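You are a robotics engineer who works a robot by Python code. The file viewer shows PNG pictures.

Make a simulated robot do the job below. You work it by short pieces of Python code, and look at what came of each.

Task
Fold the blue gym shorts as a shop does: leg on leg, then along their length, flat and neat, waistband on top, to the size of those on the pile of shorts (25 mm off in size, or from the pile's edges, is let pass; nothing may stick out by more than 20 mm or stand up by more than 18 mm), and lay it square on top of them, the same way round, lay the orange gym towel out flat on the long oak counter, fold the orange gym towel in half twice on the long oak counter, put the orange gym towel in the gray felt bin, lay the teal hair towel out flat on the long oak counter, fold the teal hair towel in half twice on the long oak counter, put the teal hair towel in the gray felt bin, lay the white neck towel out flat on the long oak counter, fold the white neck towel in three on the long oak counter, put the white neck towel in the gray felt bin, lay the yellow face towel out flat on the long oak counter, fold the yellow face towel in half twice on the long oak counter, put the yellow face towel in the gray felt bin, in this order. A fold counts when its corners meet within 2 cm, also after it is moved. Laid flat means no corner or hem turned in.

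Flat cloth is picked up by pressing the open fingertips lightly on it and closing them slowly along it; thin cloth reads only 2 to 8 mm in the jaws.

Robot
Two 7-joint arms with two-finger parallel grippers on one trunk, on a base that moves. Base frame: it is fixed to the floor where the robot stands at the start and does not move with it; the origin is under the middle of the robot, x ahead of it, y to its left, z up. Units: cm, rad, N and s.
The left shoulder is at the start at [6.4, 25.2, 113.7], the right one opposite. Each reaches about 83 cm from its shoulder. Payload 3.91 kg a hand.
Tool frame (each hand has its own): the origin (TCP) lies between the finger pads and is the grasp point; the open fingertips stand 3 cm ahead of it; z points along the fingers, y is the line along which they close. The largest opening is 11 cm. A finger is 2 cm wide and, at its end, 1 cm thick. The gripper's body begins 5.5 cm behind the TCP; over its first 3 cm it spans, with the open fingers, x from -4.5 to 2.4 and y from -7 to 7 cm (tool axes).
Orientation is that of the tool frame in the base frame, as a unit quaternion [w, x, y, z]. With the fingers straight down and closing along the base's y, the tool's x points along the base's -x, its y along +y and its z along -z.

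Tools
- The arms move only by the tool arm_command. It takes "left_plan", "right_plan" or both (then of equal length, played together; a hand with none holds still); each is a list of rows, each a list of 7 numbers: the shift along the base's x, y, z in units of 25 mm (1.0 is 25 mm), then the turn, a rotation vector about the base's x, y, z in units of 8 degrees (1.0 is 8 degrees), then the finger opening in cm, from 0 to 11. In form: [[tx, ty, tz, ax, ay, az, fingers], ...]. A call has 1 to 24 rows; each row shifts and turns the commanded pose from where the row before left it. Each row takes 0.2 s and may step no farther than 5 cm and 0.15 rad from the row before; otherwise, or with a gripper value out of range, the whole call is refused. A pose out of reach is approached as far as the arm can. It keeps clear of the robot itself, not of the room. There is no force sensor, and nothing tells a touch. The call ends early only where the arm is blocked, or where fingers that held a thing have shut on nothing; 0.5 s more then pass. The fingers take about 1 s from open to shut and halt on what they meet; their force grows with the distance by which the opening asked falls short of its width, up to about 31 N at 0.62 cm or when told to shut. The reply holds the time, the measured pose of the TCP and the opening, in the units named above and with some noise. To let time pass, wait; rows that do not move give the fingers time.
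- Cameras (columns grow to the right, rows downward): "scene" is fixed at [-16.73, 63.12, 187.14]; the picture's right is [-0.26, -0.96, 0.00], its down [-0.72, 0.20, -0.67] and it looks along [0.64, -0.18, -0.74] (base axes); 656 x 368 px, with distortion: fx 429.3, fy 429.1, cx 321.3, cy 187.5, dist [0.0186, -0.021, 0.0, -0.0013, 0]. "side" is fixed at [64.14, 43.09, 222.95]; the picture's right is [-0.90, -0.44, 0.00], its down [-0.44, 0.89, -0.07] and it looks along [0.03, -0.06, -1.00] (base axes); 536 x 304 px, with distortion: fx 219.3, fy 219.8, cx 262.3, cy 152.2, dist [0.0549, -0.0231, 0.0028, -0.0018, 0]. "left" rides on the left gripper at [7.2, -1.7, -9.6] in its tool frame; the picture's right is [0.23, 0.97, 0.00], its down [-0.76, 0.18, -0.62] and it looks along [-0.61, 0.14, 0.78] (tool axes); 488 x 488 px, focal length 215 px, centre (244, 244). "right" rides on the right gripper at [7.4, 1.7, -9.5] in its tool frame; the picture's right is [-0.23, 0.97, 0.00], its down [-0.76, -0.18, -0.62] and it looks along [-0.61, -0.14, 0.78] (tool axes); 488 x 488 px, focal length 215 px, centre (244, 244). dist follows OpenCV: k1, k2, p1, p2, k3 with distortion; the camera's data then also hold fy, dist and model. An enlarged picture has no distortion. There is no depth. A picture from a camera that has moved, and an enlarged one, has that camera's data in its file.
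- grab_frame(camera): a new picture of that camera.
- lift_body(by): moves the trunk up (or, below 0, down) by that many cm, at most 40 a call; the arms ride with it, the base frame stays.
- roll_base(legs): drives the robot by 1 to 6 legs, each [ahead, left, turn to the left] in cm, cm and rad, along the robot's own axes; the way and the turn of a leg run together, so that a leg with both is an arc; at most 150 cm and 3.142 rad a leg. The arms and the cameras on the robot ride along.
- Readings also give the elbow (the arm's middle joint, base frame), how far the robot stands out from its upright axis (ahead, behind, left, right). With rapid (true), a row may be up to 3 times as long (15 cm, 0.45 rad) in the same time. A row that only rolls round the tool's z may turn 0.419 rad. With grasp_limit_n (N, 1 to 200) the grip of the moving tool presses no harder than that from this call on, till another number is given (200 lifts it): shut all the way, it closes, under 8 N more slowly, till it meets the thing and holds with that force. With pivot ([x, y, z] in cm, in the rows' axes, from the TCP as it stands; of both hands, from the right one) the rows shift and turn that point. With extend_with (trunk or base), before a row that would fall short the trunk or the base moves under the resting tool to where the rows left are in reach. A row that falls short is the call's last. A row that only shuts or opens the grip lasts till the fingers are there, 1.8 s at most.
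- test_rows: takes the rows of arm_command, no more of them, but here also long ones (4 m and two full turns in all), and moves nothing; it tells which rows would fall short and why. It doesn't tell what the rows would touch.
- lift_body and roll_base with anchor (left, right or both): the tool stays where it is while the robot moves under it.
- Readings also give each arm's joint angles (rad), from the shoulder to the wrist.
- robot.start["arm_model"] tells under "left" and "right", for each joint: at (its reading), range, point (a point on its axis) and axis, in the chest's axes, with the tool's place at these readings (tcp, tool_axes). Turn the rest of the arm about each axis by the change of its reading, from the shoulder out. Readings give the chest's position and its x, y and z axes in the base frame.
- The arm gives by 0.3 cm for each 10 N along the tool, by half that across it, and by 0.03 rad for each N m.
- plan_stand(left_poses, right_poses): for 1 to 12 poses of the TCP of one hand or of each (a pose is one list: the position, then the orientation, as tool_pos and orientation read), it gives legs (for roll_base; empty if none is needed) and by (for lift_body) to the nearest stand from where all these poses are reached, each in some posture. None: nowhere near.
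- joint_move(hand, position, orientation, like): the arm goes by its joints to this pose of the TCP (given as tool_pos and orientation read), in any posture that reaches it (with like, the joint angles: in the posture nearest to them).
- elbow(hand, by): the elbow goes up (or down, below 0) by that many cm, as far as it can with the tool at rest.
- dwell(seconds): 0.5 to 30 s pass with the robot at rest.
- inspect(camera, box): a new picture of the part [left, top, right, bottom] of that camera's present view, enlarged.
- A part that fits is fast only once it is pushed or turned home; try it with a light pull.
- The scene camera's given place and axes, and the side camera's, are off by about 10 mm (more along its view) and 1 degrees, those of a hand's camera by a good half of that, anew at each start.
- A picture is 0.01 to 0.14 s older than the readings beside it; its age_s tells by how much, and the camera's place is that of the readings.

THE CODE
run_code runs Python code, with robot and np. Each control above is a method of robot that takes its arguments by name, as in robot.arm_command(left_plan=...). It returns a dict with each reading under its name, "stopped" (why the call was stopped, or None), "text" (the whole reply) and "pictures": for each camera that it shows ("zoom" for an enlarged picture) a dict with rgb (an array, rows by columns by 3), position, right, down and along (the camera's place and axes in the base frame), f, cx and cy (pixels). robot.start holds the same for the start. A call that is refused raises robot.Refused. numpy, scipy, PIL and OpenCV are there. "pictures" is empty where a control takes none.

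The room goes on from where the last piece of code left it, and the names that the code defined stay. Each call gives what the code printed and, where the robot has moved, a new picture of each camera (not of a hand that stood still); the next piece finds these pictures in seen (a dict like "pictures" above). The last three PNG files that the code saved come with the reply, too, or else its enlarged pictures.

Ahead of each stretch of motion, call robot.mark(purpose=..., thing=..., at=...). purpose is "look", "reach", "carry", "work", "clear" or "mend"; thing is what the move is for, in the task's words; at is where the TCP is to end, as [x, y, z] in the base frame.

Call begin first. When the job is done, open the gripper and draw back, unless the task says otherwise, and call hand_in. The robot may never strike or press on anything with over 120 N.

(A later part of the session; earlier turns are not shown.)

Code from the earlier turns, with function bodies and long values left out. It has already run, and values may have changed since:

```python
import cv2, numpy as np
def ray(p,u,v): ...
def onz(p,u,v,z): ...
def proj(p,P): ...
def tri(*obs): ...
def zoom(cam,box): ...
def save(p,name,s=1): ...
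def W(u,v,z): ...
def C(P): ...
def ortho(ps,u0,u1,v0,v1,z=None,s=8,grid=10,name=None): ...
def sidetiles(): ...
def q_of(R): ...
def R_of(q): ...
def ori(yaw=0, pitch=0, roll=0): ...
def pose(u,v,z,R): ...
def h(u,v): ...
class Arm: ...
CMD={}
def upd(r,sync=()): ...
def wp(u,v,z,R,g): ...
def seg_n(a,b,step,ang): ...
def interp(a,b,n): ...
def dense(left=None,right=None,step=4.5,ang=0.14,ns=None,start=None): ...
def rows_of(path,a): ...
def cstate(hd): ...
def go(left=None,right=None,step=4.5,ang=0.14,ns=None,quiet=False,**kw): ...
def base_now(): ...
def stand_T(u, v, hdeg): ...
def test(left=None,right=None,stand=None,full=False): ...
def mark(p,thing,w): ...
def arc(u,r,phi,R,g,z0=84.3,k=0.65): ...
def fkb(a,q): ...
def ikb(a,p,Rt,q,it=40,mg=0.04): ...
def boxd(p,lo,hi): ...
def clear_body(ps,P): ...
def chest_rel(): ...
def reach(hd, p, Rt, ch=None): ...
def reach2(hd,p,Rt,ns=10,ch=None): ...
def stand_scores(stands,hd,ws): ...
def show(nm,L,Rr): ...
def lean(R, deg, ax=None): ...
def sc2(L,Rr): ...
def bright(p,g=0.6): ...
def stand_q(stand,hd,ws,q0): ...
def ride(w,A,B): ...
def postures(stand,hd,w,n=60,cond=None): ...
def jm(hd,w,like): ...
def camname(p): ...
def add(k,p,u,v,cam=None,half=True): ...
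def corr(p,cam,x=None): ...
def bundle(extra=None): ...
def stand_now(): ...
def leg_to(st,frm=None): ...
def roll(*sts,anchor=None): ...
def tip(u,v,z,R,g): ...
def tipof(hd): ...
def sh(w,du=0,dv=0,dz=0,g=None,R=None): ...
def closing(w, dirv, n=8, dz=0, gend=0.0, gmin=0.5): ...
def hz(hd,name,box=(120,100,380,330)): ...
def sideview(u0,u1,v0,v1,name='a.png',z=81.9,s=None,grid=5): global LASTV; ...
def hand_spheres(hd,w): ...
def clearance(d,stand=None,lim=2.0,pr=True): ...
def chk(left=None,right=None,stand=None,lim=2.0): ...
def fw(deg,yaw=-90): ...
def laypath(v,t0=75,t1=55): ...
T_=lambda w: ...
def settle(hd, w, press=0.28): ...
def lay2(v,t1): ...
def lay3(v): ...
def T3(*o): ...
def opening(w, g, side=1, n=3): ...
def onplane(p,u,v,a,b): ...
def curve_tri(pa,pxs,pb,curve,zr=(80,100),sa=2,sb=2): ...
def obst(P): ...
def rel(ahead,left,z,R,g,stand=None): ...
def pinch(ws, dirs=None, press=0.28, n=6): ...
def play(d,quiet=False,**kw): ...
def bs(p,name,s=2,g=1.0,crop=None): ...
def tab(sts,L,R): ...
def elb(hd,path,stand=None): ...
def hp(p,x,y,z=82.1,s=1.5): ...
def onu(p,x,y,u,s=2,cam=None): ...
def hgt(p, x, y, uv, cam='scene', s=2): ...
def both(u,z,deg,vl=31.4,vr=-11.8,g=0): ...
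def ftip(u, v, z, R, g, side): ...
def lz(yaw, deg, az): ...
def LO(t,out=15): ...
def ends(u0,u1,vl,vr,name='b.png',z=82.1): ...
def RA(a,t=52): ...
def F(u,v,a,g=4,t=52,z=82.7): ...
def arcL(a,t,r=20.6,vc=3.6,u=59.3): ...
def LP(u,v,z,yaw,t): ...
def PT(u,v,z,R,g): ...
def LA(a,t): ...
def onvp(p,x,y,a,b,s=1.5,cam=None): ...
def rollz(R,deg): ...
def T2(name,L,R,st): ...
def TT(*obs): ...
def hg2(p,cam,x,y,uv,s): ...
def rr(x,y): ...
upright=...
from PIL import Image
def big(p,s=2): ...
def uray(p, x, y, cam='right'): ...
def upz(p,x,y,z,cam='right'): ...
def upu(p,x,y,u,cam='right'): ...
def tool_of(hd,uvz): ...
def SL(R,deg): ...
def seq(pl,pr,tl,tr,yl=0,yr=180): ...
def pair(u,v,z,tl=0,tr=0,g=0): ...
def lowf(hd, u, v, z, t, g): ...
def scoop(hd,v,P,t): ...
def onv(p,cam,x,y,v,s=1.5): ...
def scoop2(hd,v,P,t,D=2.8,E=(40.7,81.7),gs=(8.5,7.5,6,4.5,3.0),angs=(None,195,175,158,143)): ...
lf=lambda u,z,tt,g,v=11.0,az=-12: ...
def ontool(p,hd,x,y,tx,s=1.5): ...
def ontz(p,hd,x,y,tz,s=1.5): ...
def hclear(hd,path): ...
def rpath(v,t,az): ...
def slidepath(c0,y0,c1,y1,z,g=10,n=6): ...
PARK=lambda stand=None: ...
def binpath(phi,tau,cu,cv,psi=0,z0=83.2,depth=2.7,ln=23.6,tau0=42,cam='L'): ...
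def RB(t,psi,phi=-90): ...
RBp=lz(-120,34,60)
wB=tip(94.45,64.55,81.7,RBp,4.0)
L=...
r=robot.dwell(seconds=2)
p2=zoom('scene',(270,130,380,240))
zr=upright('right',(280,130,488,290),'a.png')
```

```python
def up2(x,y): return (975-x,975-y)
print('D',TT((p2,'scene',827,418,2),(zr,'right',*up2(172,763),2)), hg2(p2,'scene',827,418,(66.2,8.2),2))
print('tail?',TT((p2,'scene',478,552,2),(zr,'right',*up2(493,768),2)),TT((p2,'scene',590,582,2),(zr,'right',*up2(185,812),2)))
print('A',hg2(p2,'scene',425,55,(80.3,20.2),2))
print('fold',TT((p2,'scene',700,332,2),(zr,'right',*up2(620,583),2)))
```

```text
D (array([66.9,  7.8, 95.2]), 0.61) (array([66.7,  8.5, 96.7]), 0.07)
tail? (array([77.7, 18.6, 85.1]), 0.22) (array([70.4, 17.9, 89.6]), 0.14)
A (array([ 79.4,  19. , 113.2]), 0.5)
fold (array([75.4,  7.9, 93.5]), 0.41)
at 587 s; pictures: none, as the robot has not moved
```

```python
def pipeline(st,c=6,un=42.3,cp=14):
    out=[]
    vl,vr=c+21.3,c-21.3
    L=[PT(64,18,133.5,lz(-80,52,-30),0),PT(68,vl,112,fw(22,-90),0),PT(un+33,vl,105.5,fw(25,-90),0),PT(un+5.2,vl,82.1,fw(0,-90),0)]
    R=[PT(50,10,92,ori(0,68),4),PT(68,vr,113,fw(42,90),0),PT(un+33,vr,107,fw(45,90),0),PT(un+3.5,vr,83.3,RA(-8,36),0),PT(un-1.5,vr,84,RA(-8,22),2)]
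    out.append(('lay',test(L,R,stand=st),elb('left',L,st)[-1],elb('right',R,st)[-1]))
    Rl=ori(0,0);Rr=ori(180,-17)
    L=[PT(un+4,c+8,90,ori(-45,0),6),PT(un+3.3,c,82,Rl,6),PT(38.5,cp+11,104,Rl,0),PT(38.5,cp-10,83,SL(Rl,15),0),PT(38.5,cp-12.5,84,SL(Rl,4),3)]
    R=[PT(un+14,c-8,92,ori(135,-8),6),PT(un+28,c,82,Rr,6),PT(63,cp+11,104,Rr,0),PT(63,cp-10,83,SL(Rr,25),0),PT(63,cp-13,84,SL(Rr,15),3)]
    out.append(('fold1',test(L,R,stand=st),elb('left',L,st)[2],elb('right',R,st)[-1]))
    for az in (12,20):
        L=[PT(36,cp+12,88,LA(-az,30),4),PT(33.5,cp+10,80,LA(-az,80),4),PT(35,cp+9.6,75.8,LA(-az,125),4),PT(38.1,cp+9.6,79.6,LA(-az,131),4),PT(38,cp+9.6,83,LA(-az,95),0),PT(44,cp+9.6,90,LA(-5,30),0),PT(61.5,cp+9.6,84,LA(0,0),0)]
        R=[PT(36,cp-12,88,RA(az,30),4),PT(33.5,cp-10,80,RA(az,80),4),PT(35,cp-9.6,75.8,RA(az,125),4),PT(38.1,cp-9.6,79.6,RA(az,131),4),PT(38,cp-9.6,83,RA(az,95),0),PT(44,cp-9.6,90,RA(5,30),0),PT(61.5,cp-9.6,84,RA(0,0),0)]
        out.append(('fold2',test(L,R,stand=st),elb('left',L,st)[1],elb('right',R,st)[1]))
    for o in out: print(st,o[0],o[1][:260] if 'short' in o[1] else 'OK',o[2],o[3])
pipeline((1,14,0)); pipeline((-1.5,14,0))
```

```text
(1, 14, 0) lay OK [35.0, 56.0, 107.0] [20.0, -42.0, 110.0]
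(1, 14, 0) fold1 right hand would fall short: row 3 (row 3: the arm would meet the robot's body; short by 3.8 cm and 0.0 rad; another posture of the arm reaches the last pose; with extend [35.0, 55.0, 123.0] [36.0, -27.0, 108.0]
(1, 14, 0) fold2 left hand would fall short: row 1, 2, 3, 4, 5, 6 (row 1: joint 4 at its end (1 is at the shoulder); short by 15.6 cm and 0.192 rad; another posture of the arm reaches the | right hand would fall short: row 1, 2, 3, 4, 5, 6 (row 1: joint 4 at its end (1 is at t [20.0, 58.0, 89.0] [20.0, -30.0, 89.0]
(1, 14, 0) fold2 left hand would fall short: row 1, 2, 3, 4, 5, 6 (row 1: joint 4 at its end (1 is at the shoulder); short by 16.0 cm and 0.209 rad; another posture of the arm reaches the | right hand would fall short: row 1, 2, 3, 4, 5, 6 (row 1: joint 4 at its end (1 is at t [21.0, 60.0, 92.0] [22.0, -32.0, 92.0]
(-1.5, 14, 0) lay OK [33.0, 55.0, 105.0] [20.0, -41.0, 111.0]
(-1.5, 14, 0) fold1 right hand would fall short: row 3 (row 3: the arm would meet the robot's body; short by 7.3 cm and 0.0 rad; another posture of the arm reaches the last pose; with extend [32.0, 55.0, 123.0] [34.0, -26.0, 108.0]
(-1.5, 14, 0) fold2 left hand would fall short: row 1, 2, 3, 4, 5, 6 (row 1: joint 4 at its end (1 is at the shoulder); short by 10.6 cm and 0.14 rad; another posture of the arm reaches the  | right hand would fall short: row 1, 2, 3, 4, 5, 6 (row 1: joint 4 at its end (1 is at t [20.0, 58.0, 90.0] [20.0, -30.0, 90.0]
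(-1.5, 14, 0) fold2 left hand would fall short: row 1, 2, 3, 4, 5, 6 (row 1: joint 4 at its end (1 is at the shoulder); short by 11.5 cm and 0.157 rad; another posture of the arm reaches the | right hand would fall short: row 1, 2, 3, 4, 5, 6 (row 1: joint 4 at its end (1 is at t [19.0, 61.0, 92.0] [20.0, -32.0, 92.0]
at 589 s; pictures: scene, side
```

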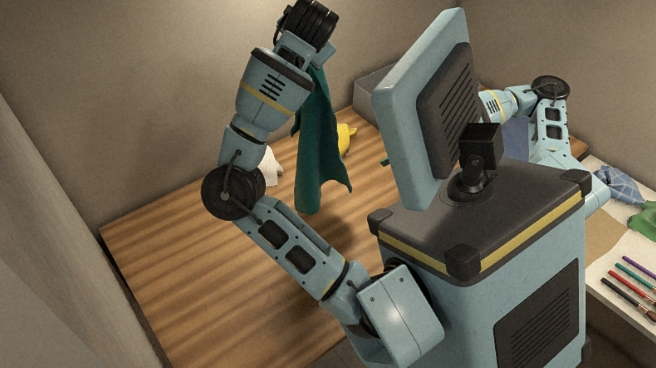

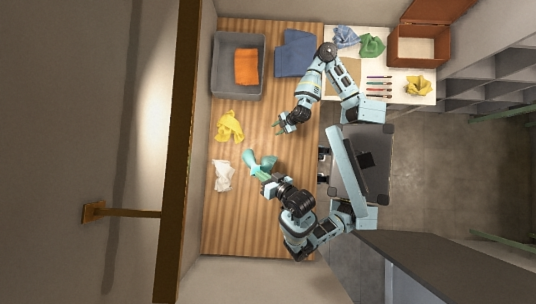

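```python
mark('carry','teal hair towel',W(67,16,133.5))
roll((4,12,0))
L=[PT(66,17,136.5,lz(-77,52,-27),0),PT(67,16,133.3,lz(-77,52,-27),0)]
R=[PT(47,2,95,ori(8,50),4.2),PT(47.5,6,92.5,ori(3,60),4.2)]
if chk(L,R):
    go(L,R,step=[2,1.2])
    r=robot.dwell(seconds=1.5); upd(r)
    p2=zoom('scene',(330,170,440,290)); bs(p2,'b.png',2,1.6)
    zr=upright('right',(140,90,380,300),'a.png')
    t=sideview(45,85,-4,30,'c.png',z=91)
```

```text
t 591.5 None stand (np.float64(3.11), np.float64(11.52), np.float64(0.29)) chest [  8.2  11.8 114.2]
left uvz [ 54.88  22.73 139.88] g 0.40 err [0. 0. 0.] elbow [ 37.  49. 129.]
right uvz [48.91 -3.39 99.84] g 4.22 err [0. 0. 0.] elbow [ 31. -39. 116.]
REACH right hand would fall short: row 1, 2 (row 1: joint 4 at its end (1 is at the shoulder); short by 3.7 cm and 0.227 rad; another posture of the arm reaches the last pose;
at 592 s; pictures: scene, right, left, side
```

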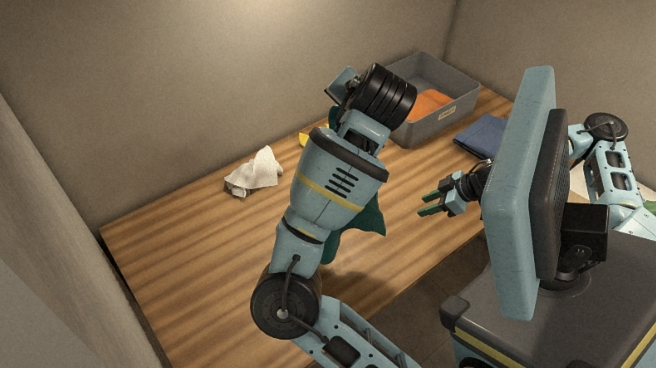

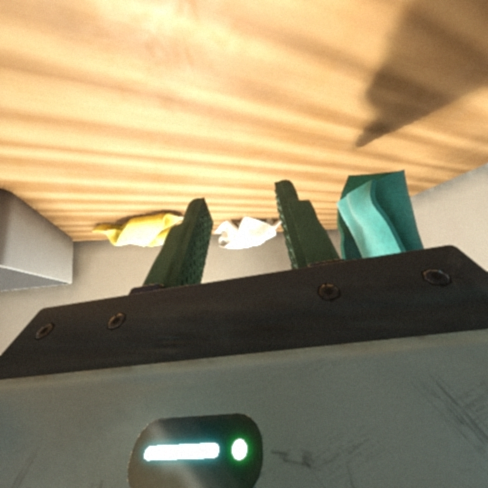

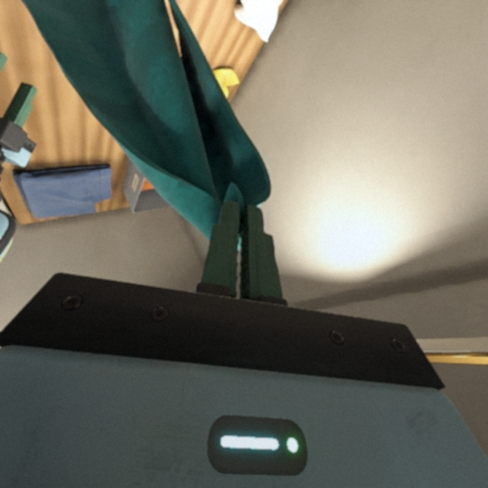

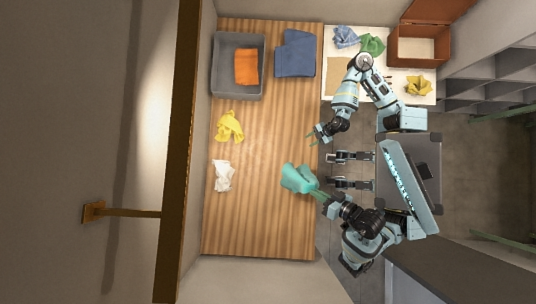

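```python
L=[PT(69,19,136.5,lz(-77,55,-25),0),PT(70,18,133.3,lz(-77,55,-25),0)]
for u,t,az in[(50,58,5),(51.5,60,5),(53,60,8)]:
    R=[PT(u,2,94,ori(15,48),4.2),PT(u,8,91.5,ori(az,t),4.2)]
    r=test(L+[L[-1]],R+[PT(61,10,92.5,ori(0,72),4)]); print(u,r[:200])
    if r.startswith('every'): break
if chk(L,R):
    go(L,R,step=[2,1.2])
    r=robot.dwell(seconds=1.5); upd(r)
    p2=zoom('scene',(310,160,420,280)); bs(p2,'b.png',2,1.6)
    zr=upright('right',(140,90,380,300),'a.png')
    t=sideview(45,85,-4,30,'c.png',z=91)
```

```text
50 every row is in reach
t 596.9 left uvz [ 67.8   19.02 135.04] g 0.40 err [ 0.03 -0.02  0.02] elbow [ 40.  45. 126.]
t 596.9 right uvz [47.36  7.83 93.02] g 4.22 err [-0.1   0.05 -0.07] elbow [ 42. -22. 108.]
at 600 s; pictures: scene, right, left, side, b.png, a.png, c.png
```

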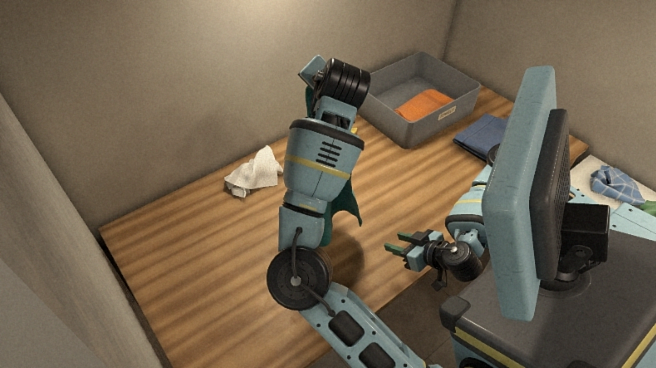

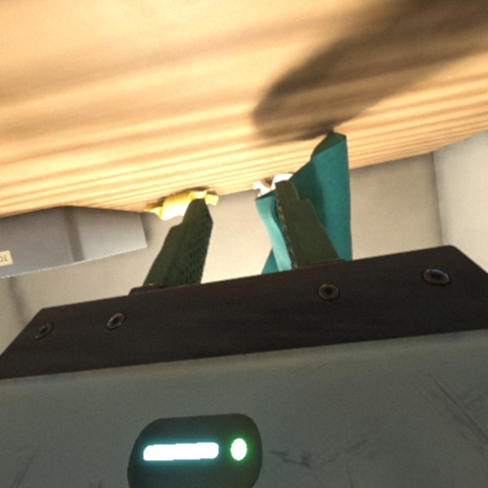

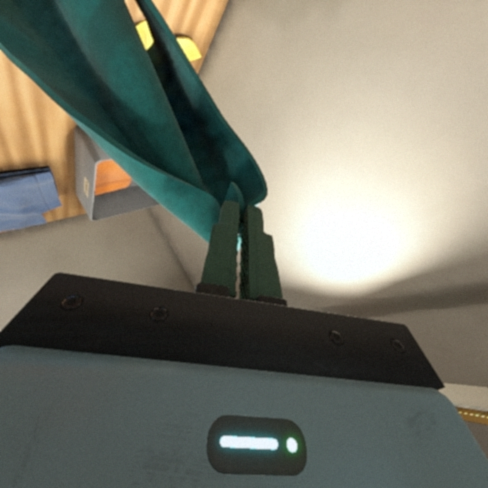

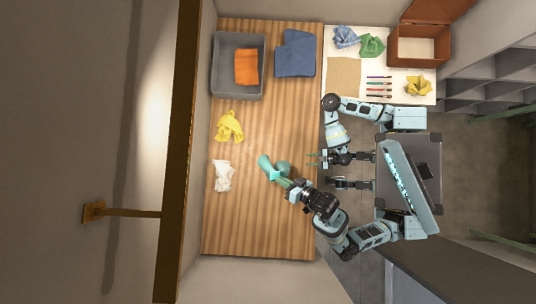

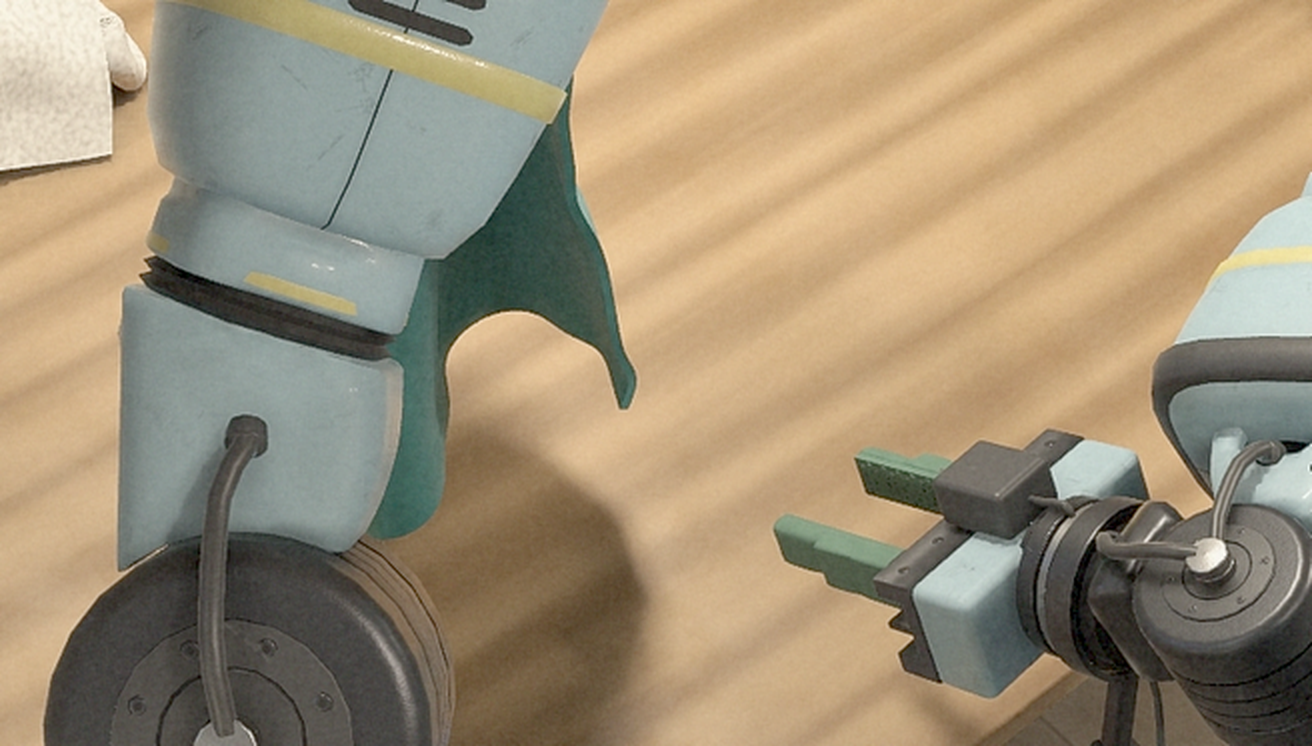

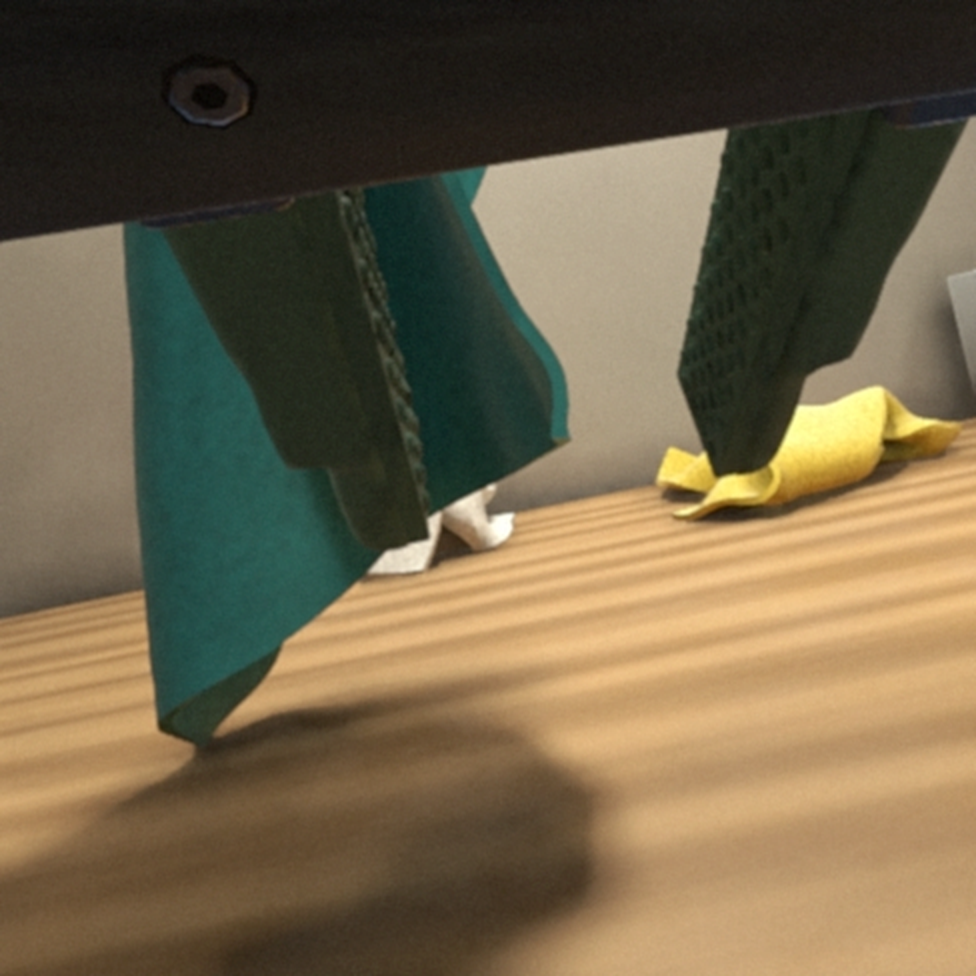

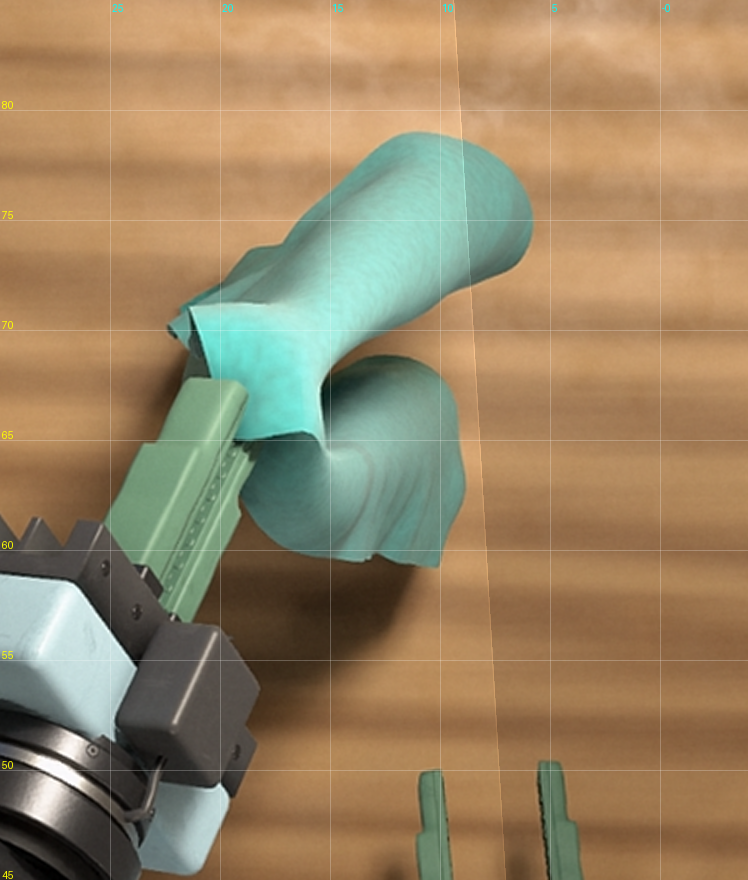

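```python
print('D',TT((p2,'scene',623,407,2),(zr,'right',*up2(560,441),2)), hg2(p2,'scene',623,407,(59.2,10.1),2))
print('hem',TT((p2,'scene',600,260,2),(zr,'right',*up2(470,215),2)), [upu(zr,*xy,59.6).tolist() for xy in[(560,400),(530,330),(490,260),(455,185)]])
zr2=upright('right',(140,90,380,300),'a.png')
d=np.abs(zr2['rgb'].astype(int)-zr['rgb'].astype(int)).max(2); print((d>45).sum())
```

```text
D (array([60.2,  8.7, 89.6]), 1.3) (array([59.3, 10.3, 90.3]), 0.67)
hem (array([62.7,  9.3, 97.1]), 0.48) [[59.6, 7.4, 91.4], [59.6, 7.8, 93.4], [59.6, 8.5, 95.5], [59.6, 9.1, 97.7]]
11229
at 602 s; pictures: a.png
```

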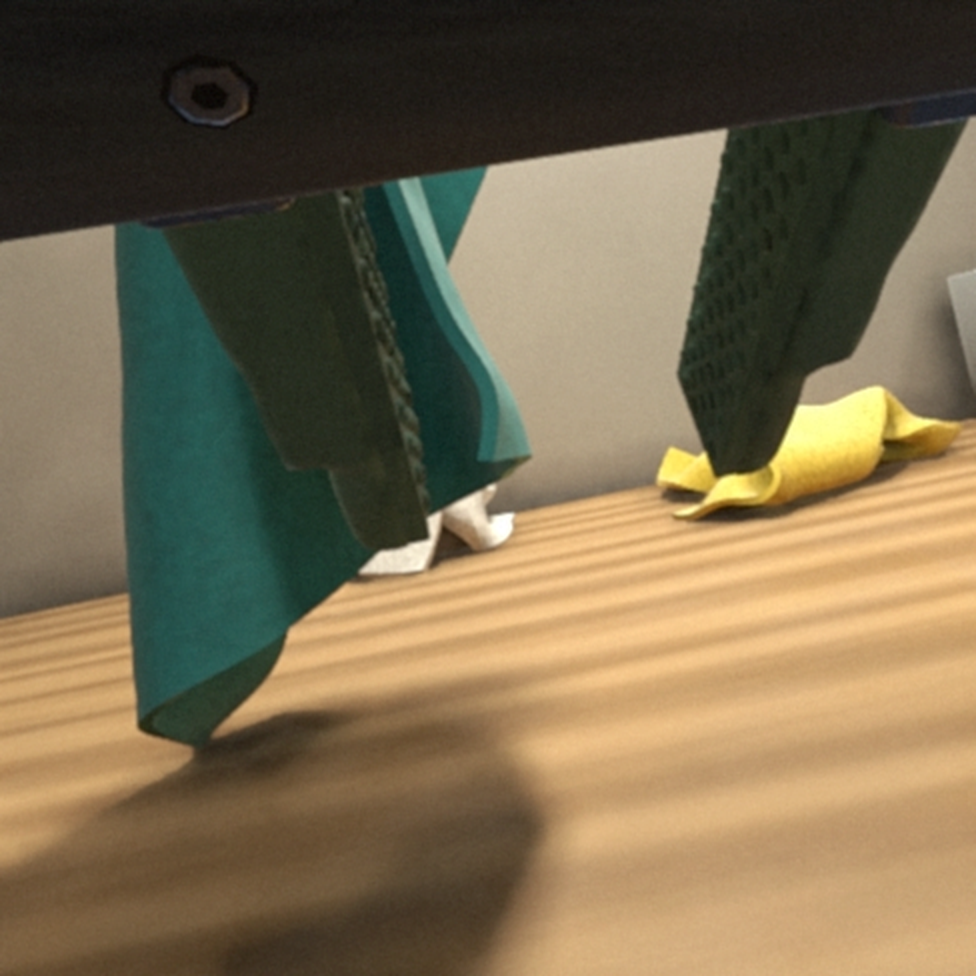

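```python
print(cstate('left'));print(cstate('right'))
ims=[]
for i in range(4):
    r=robot.dwell(seconds=0.6); upd(r)
    p=zoom('right',(220,150,320,260)); ims.append(p['rgb'][::-1,::-1])
Image.fromarray(np.vstack([np.hstack(ims[:2]),np.hstack(ims[2:])])).save('a.png'); pz=p
t=sideview(45,85,-4,30,'c.png',z=91)
```

```text
left uvz [ 67.79  19.02 135.05] g 0.40 err [ 0.01 -0.02  0.03] elbow [ 40.  45. 126.]
right uvz [47.38  7.73 93.02] g 4.22 err [-0.09 -0.04 -0.07] elbow [ 42. -22. 108.]
at 606 s; pictures: scene, side, a.png, c.png
```

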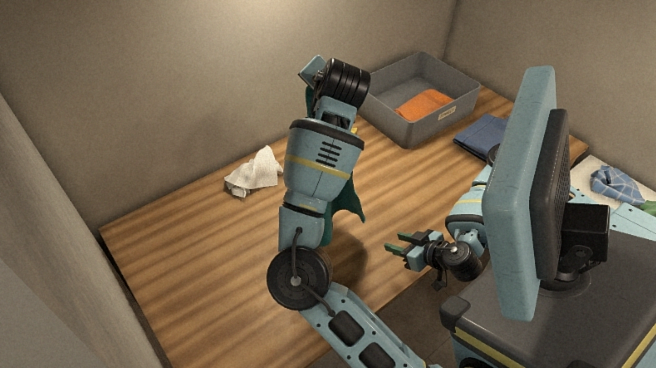

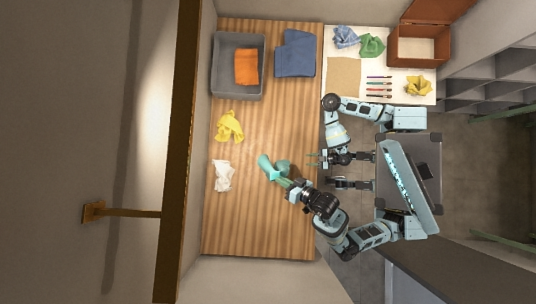

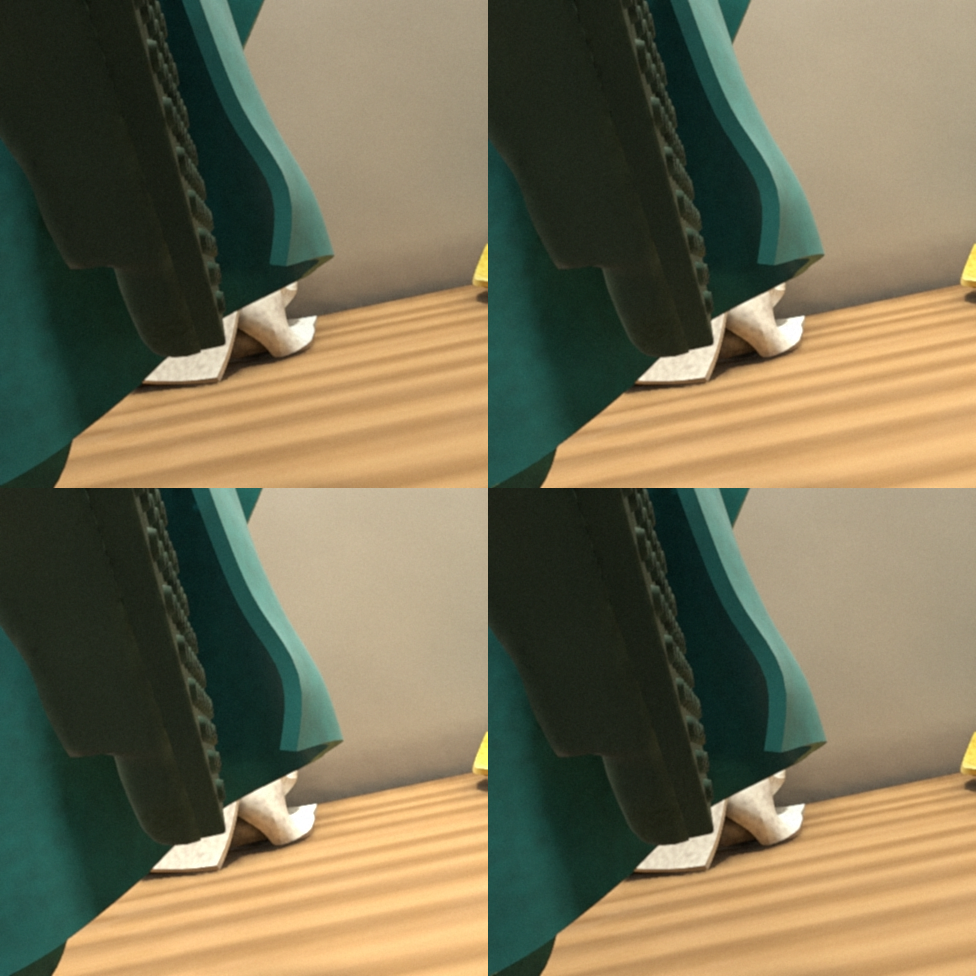

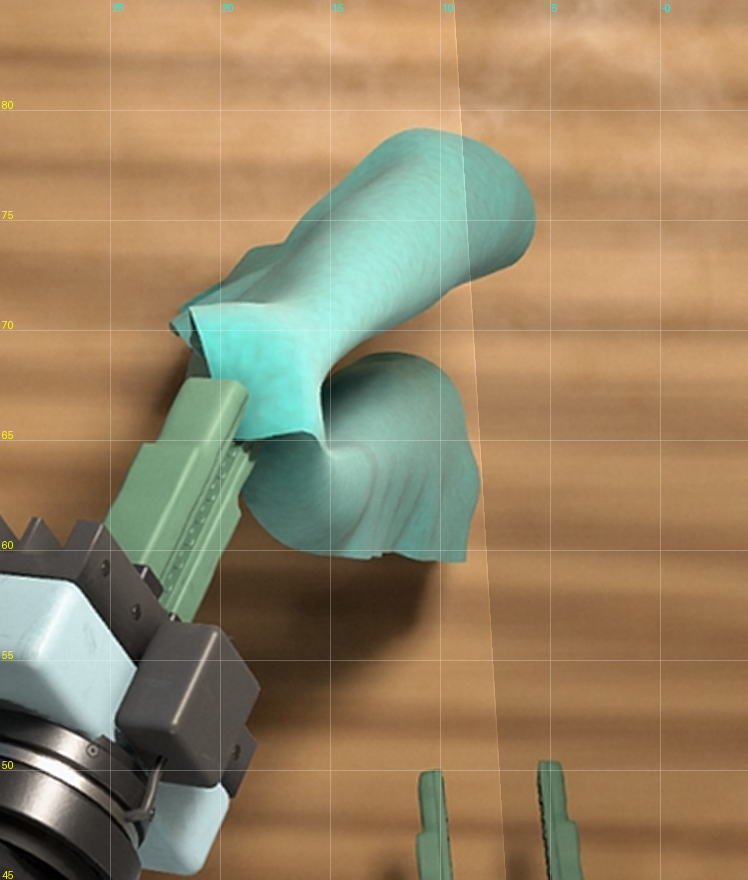

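```python
D,err=hg2(pz,'right',487-286,487-263,(59.5,9.0),1); print(D,err)
Rg=ori(-5,76)
R=[PT(56,9.2,D[2]+2.3,ori(-2,70),4.6),PT(D[0]+2.7,D[1]-0.2,D[2]+1.5,Rg,4.6)]
if chk(None,R):
    mark('reach','teal hair towel',R[-1])
    go(None,R,step=[2.5,1.6])
    zr=upright('right',(170,130,330,290),'a.png')
    t=sideview(50,80,0,25,'c.png',z=92)
```

```text
[59.4  9.3 90.2] 0.72
t 607.9 right uvz [59.14  9.39 92.35] g 4.54 err [-0.06  0.03 -0.08] elbow [ 43. -18. 107.]
at 608 s; pictures: scene, right, side, a.png, c.png
```

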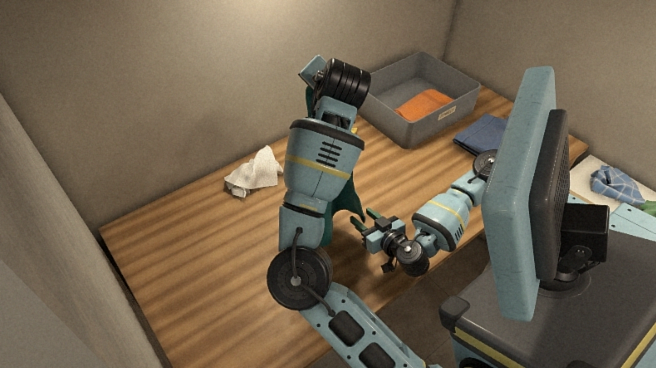

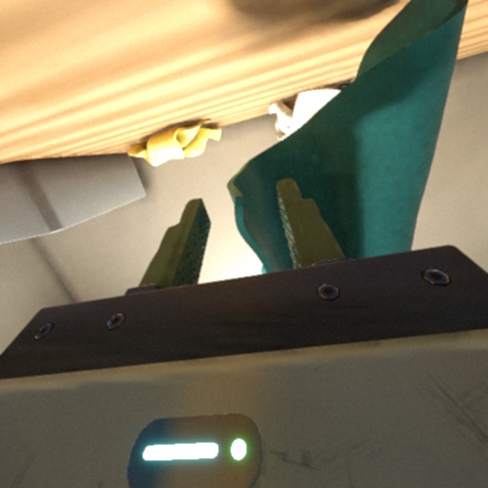

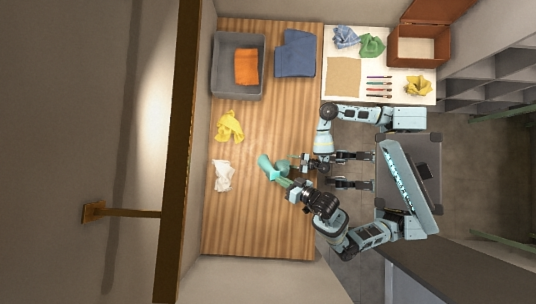

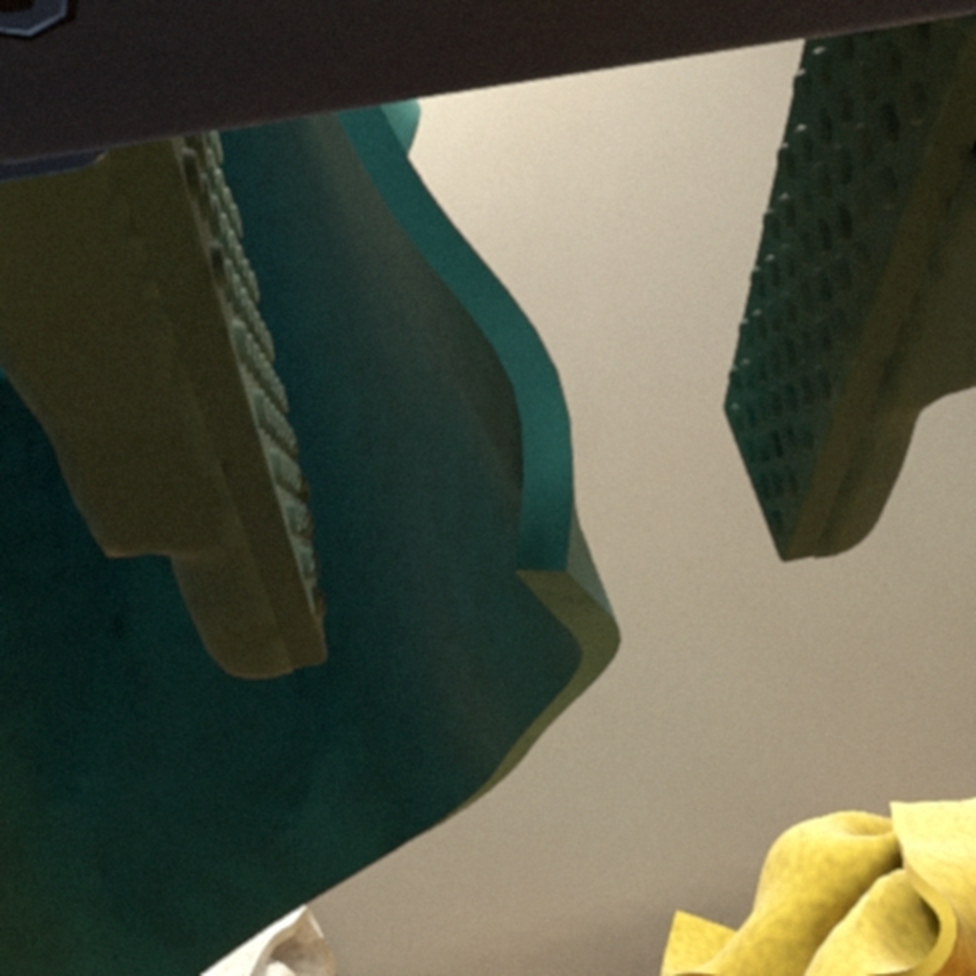

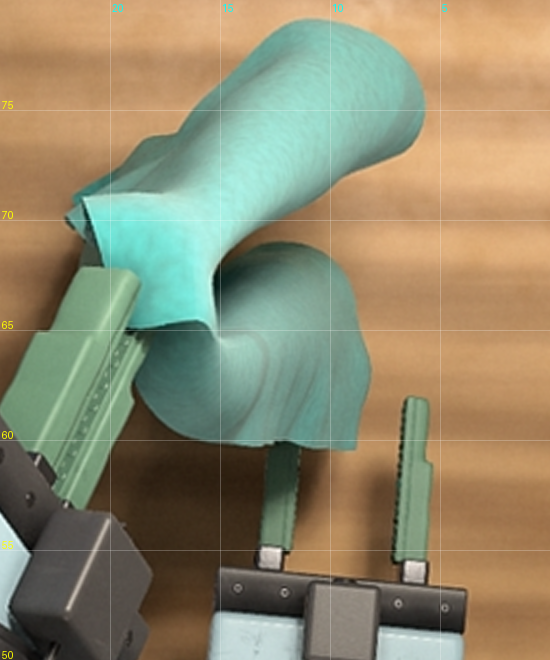

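```python
q=upu(zr,543,570,59.5); print(q,tool_of('right',q))
w=CMD['right']; w1=sh(w,du=0.2,dv=-0.2,dz=0.1)
go(None,[sh(w1,g=2.2),sh(w1,g=0)],ns=[2,1])
zr=upright('right',(170,130,330,290),'a.png')
a=W(*tipof('left'));b=CMD['right'][0]+3*CMD['right'][1][:,2]; print('dist',np.linalg.norm(CMD['left'][0]+3*CMD['left'][1][:,2]-b))
```

```text
[59.5  9.7 90.2] [2.1 0.4 0.8]
t 609.4 right uvz [59.31  9.23 92.44] g 0.30 err [-0.09  0.07 -0.09] elbow [ 43. -18. 107.]
dist 43.1781194588185
at 610 s; pictures: scene, right, side, a.png
```

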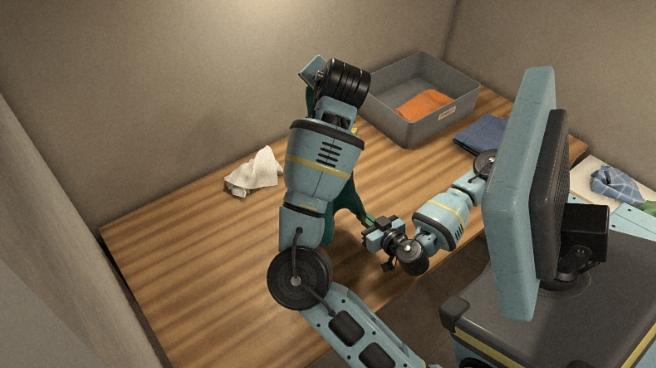

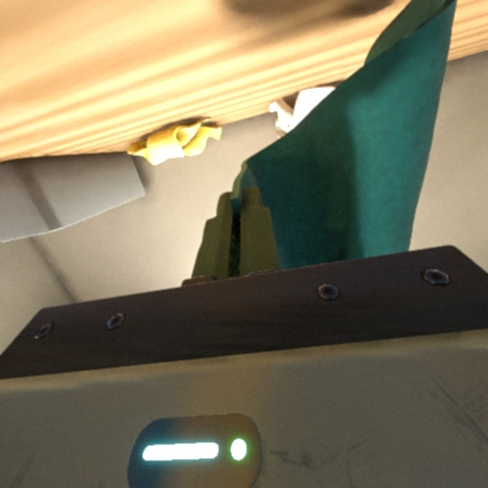

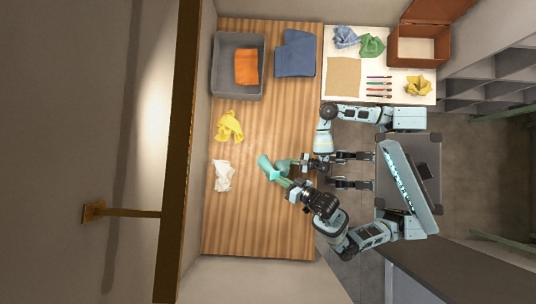

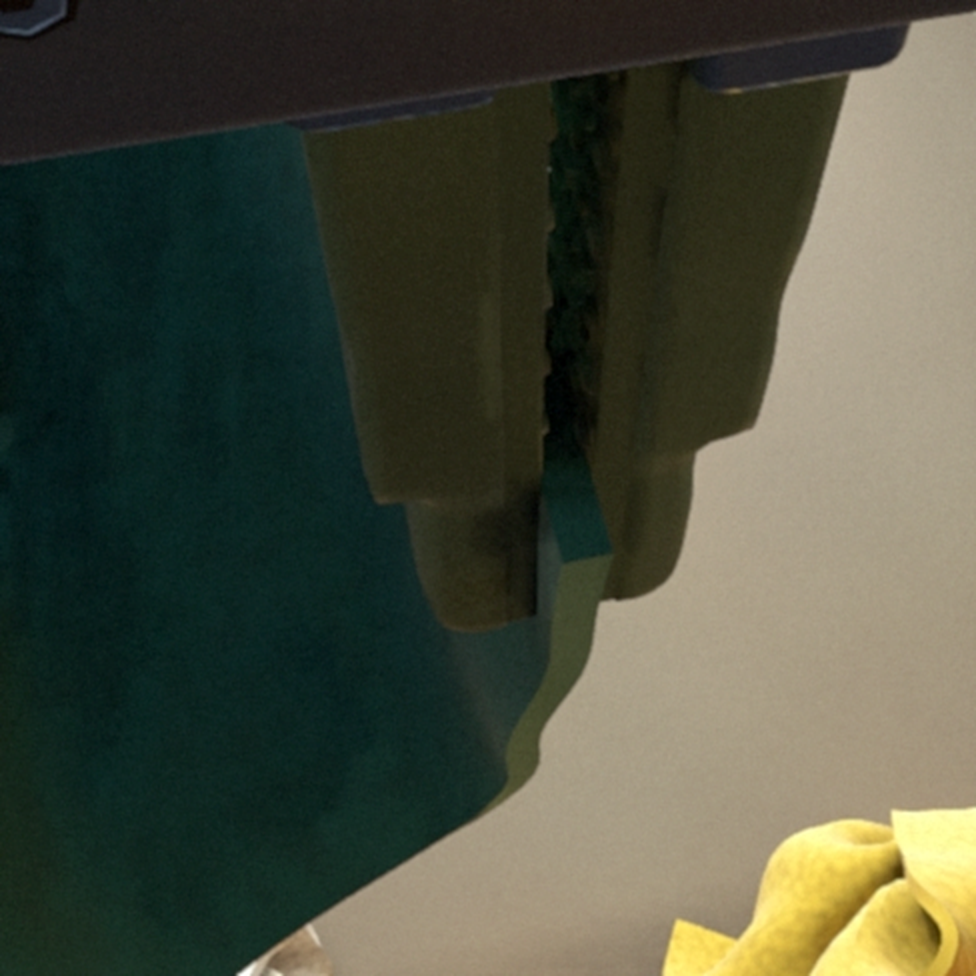

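```python
L=[PT(69,22.5,131,lz(-80,45,-22),0),PT(70,26.5,122,lz(-86,32,-5),0),PT(74,28.7,110.5,lz(-90,24,20),0)]
R=[PT(63,0,96,rollz(ori(-3,68),-24),0),PT(68,-9,104,rollz(ori(0,56),-57),0),PT(74,-14.8,113,fw(42,90),0)]
d=dense(L,R,step=3); print([round(float(np.linalg.norm(a[0]+3*a[1][:,2]-b[0]-3*b[1][:,2])),1) for a,b in zip(d['left'],d['right'])])
if chk(L,R):
    mark('work','teal hair towel',R[-1])
    go(L,R,step=[3,3.5,3])
    p2=zoom('scene',(260,80,460,260)); bs(p2,'a.png',2,1.4)
    t=sideview(55,95,-30,40,'b.png',z=110)
```

```text
[42.4, 41.9, 41.8, 42.0, 40.6, 39.7, 39.3, 39.3, 39.9, 39.6, 39.9, 40.7, 41.9, 43.6]
t 614.1 left uvz [ 72.87  28.26 113.3 ] g 0.41 err [ 0.02 -0.02  0.06] elbow [ 42.  43. 120.]
t 614.1 right uvz [ 71.84 -14.8  115.24] g 0.30 err [-0.15  0.    0.01] elbow [ 34. -32. 127.]
at 615 s; pictures: scene, right, left, side, a.png, b.png
```

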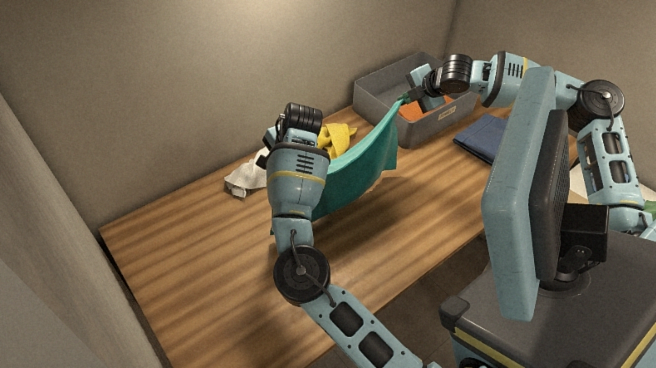

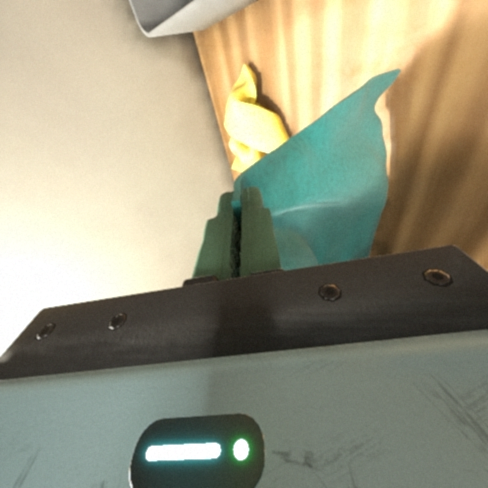

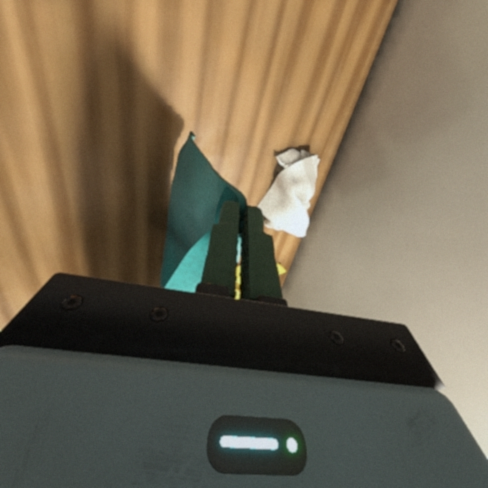

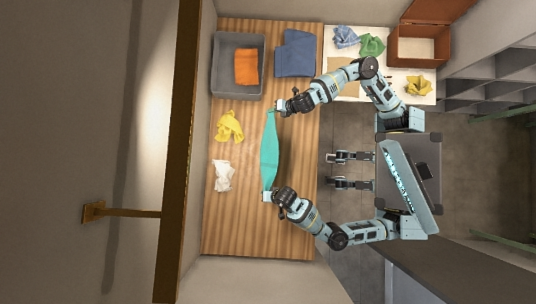

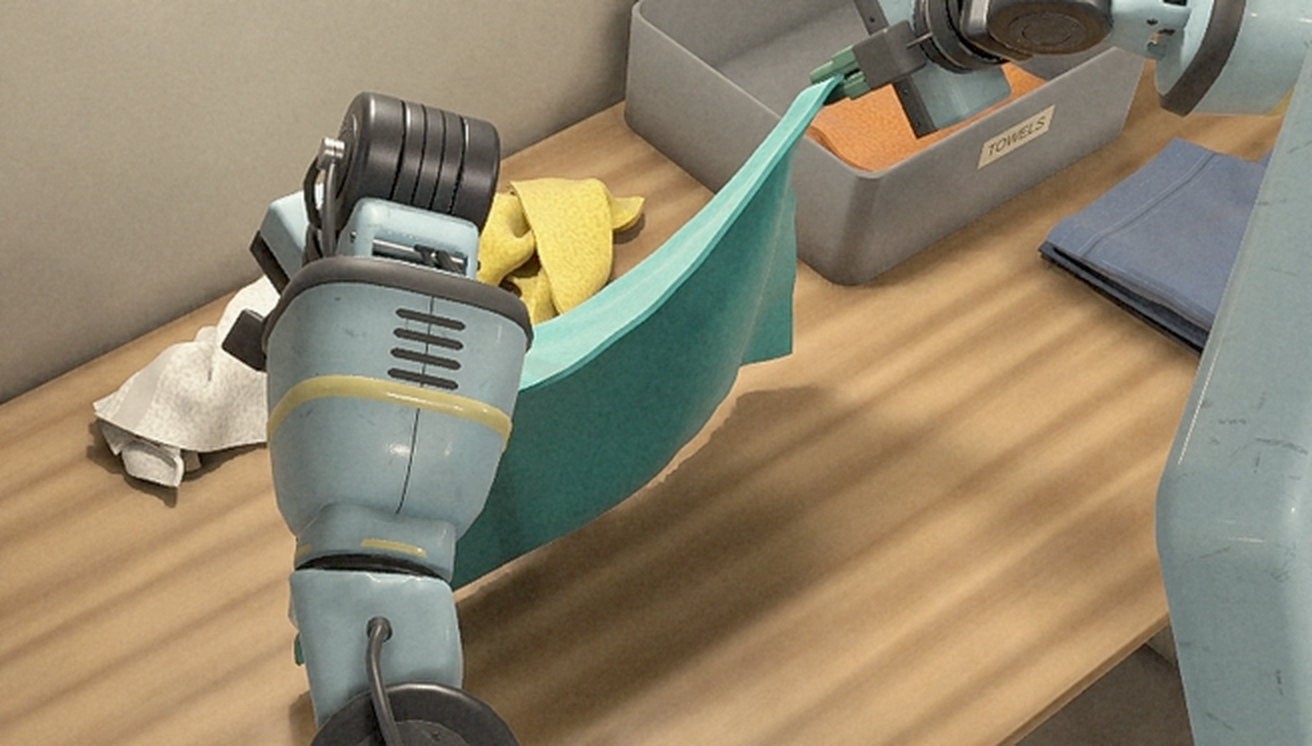

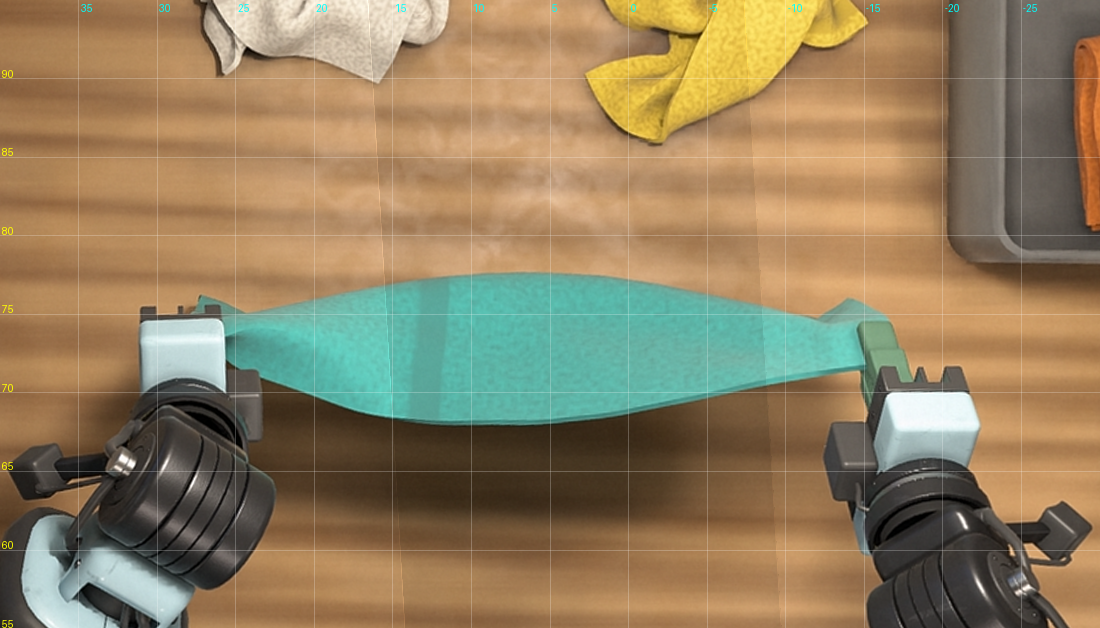

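```python
vl,vr=29.2,-15.6
L=[PT(77.5,vl,106,lz(-90,24,20),0),PT(67.5,vl,97.3,lz(-90,17,30),0),PT(56.5,vl,87.5,lz(-90,11,60),0),PT(51,vl,83.4,lz(-90,10,90),0),tip(49.6,vl,82.05,lz(-90,10,90),0)]
R=[PT(77,vr,108.3,RA(-4,42),0),PT(66.3,vr,99,RA(-6,42),0),PT(54.6,vr,88.6,RA(-8,40),0),PT(49,vr,84.1,RA(-8,36),0),PT(47.6,vr,83.1,RA(-8,35),0)]
wl2=sh(L[-1],dz=-0.3); op=opening(wl2,4.2,1,3); wr=R[-1]
L2=[wl2]+op+[sh(op[-1],dz=3,du=-0.3),PT(47,vl-3,91,ori(-75,0),6)]
R2=[sh(wr,g=1.5),sh(wr,du=-1.3,dz=0.1,g=1.5,R=RA(-8,30)),PT(44.8,vr+0.3,83.4,RA(-8,24),1.5),PT(43.2,vr+0.5,83.8,RA(-8,16),1.5),PT(43.2,vr+0.8,86.5,RA(-6,10),2),PT(47,vr+2,92,RA(10,4),5)]
if chk(L+L2,R+R2):
    mark('work','teal hair towel',R[-1])
    go(L,R,step=[2.2,3.2,3.2,2.5,1.0])
    print(tipof('left'),tipof('right'))
    t=sideview(38,85,-30,40,'a.png')
```

```text
t 621.2 left uvz [49.58 28.6  85.35] g 0.41 err [-0.02 -0.08  0.2 ] elbow [ 38.  54. 105.]
t 621.2 right uvz [ 45.66 -15.31  85.47] g 0.30 err [-0.23  0.05 -0.09] elbow [ 28. -41. 113.]
[49.58 29.12 82.25] [ 47.38 -15.55  83.02]
at 621 s; pictures: scene, right, left, side, a.png
```

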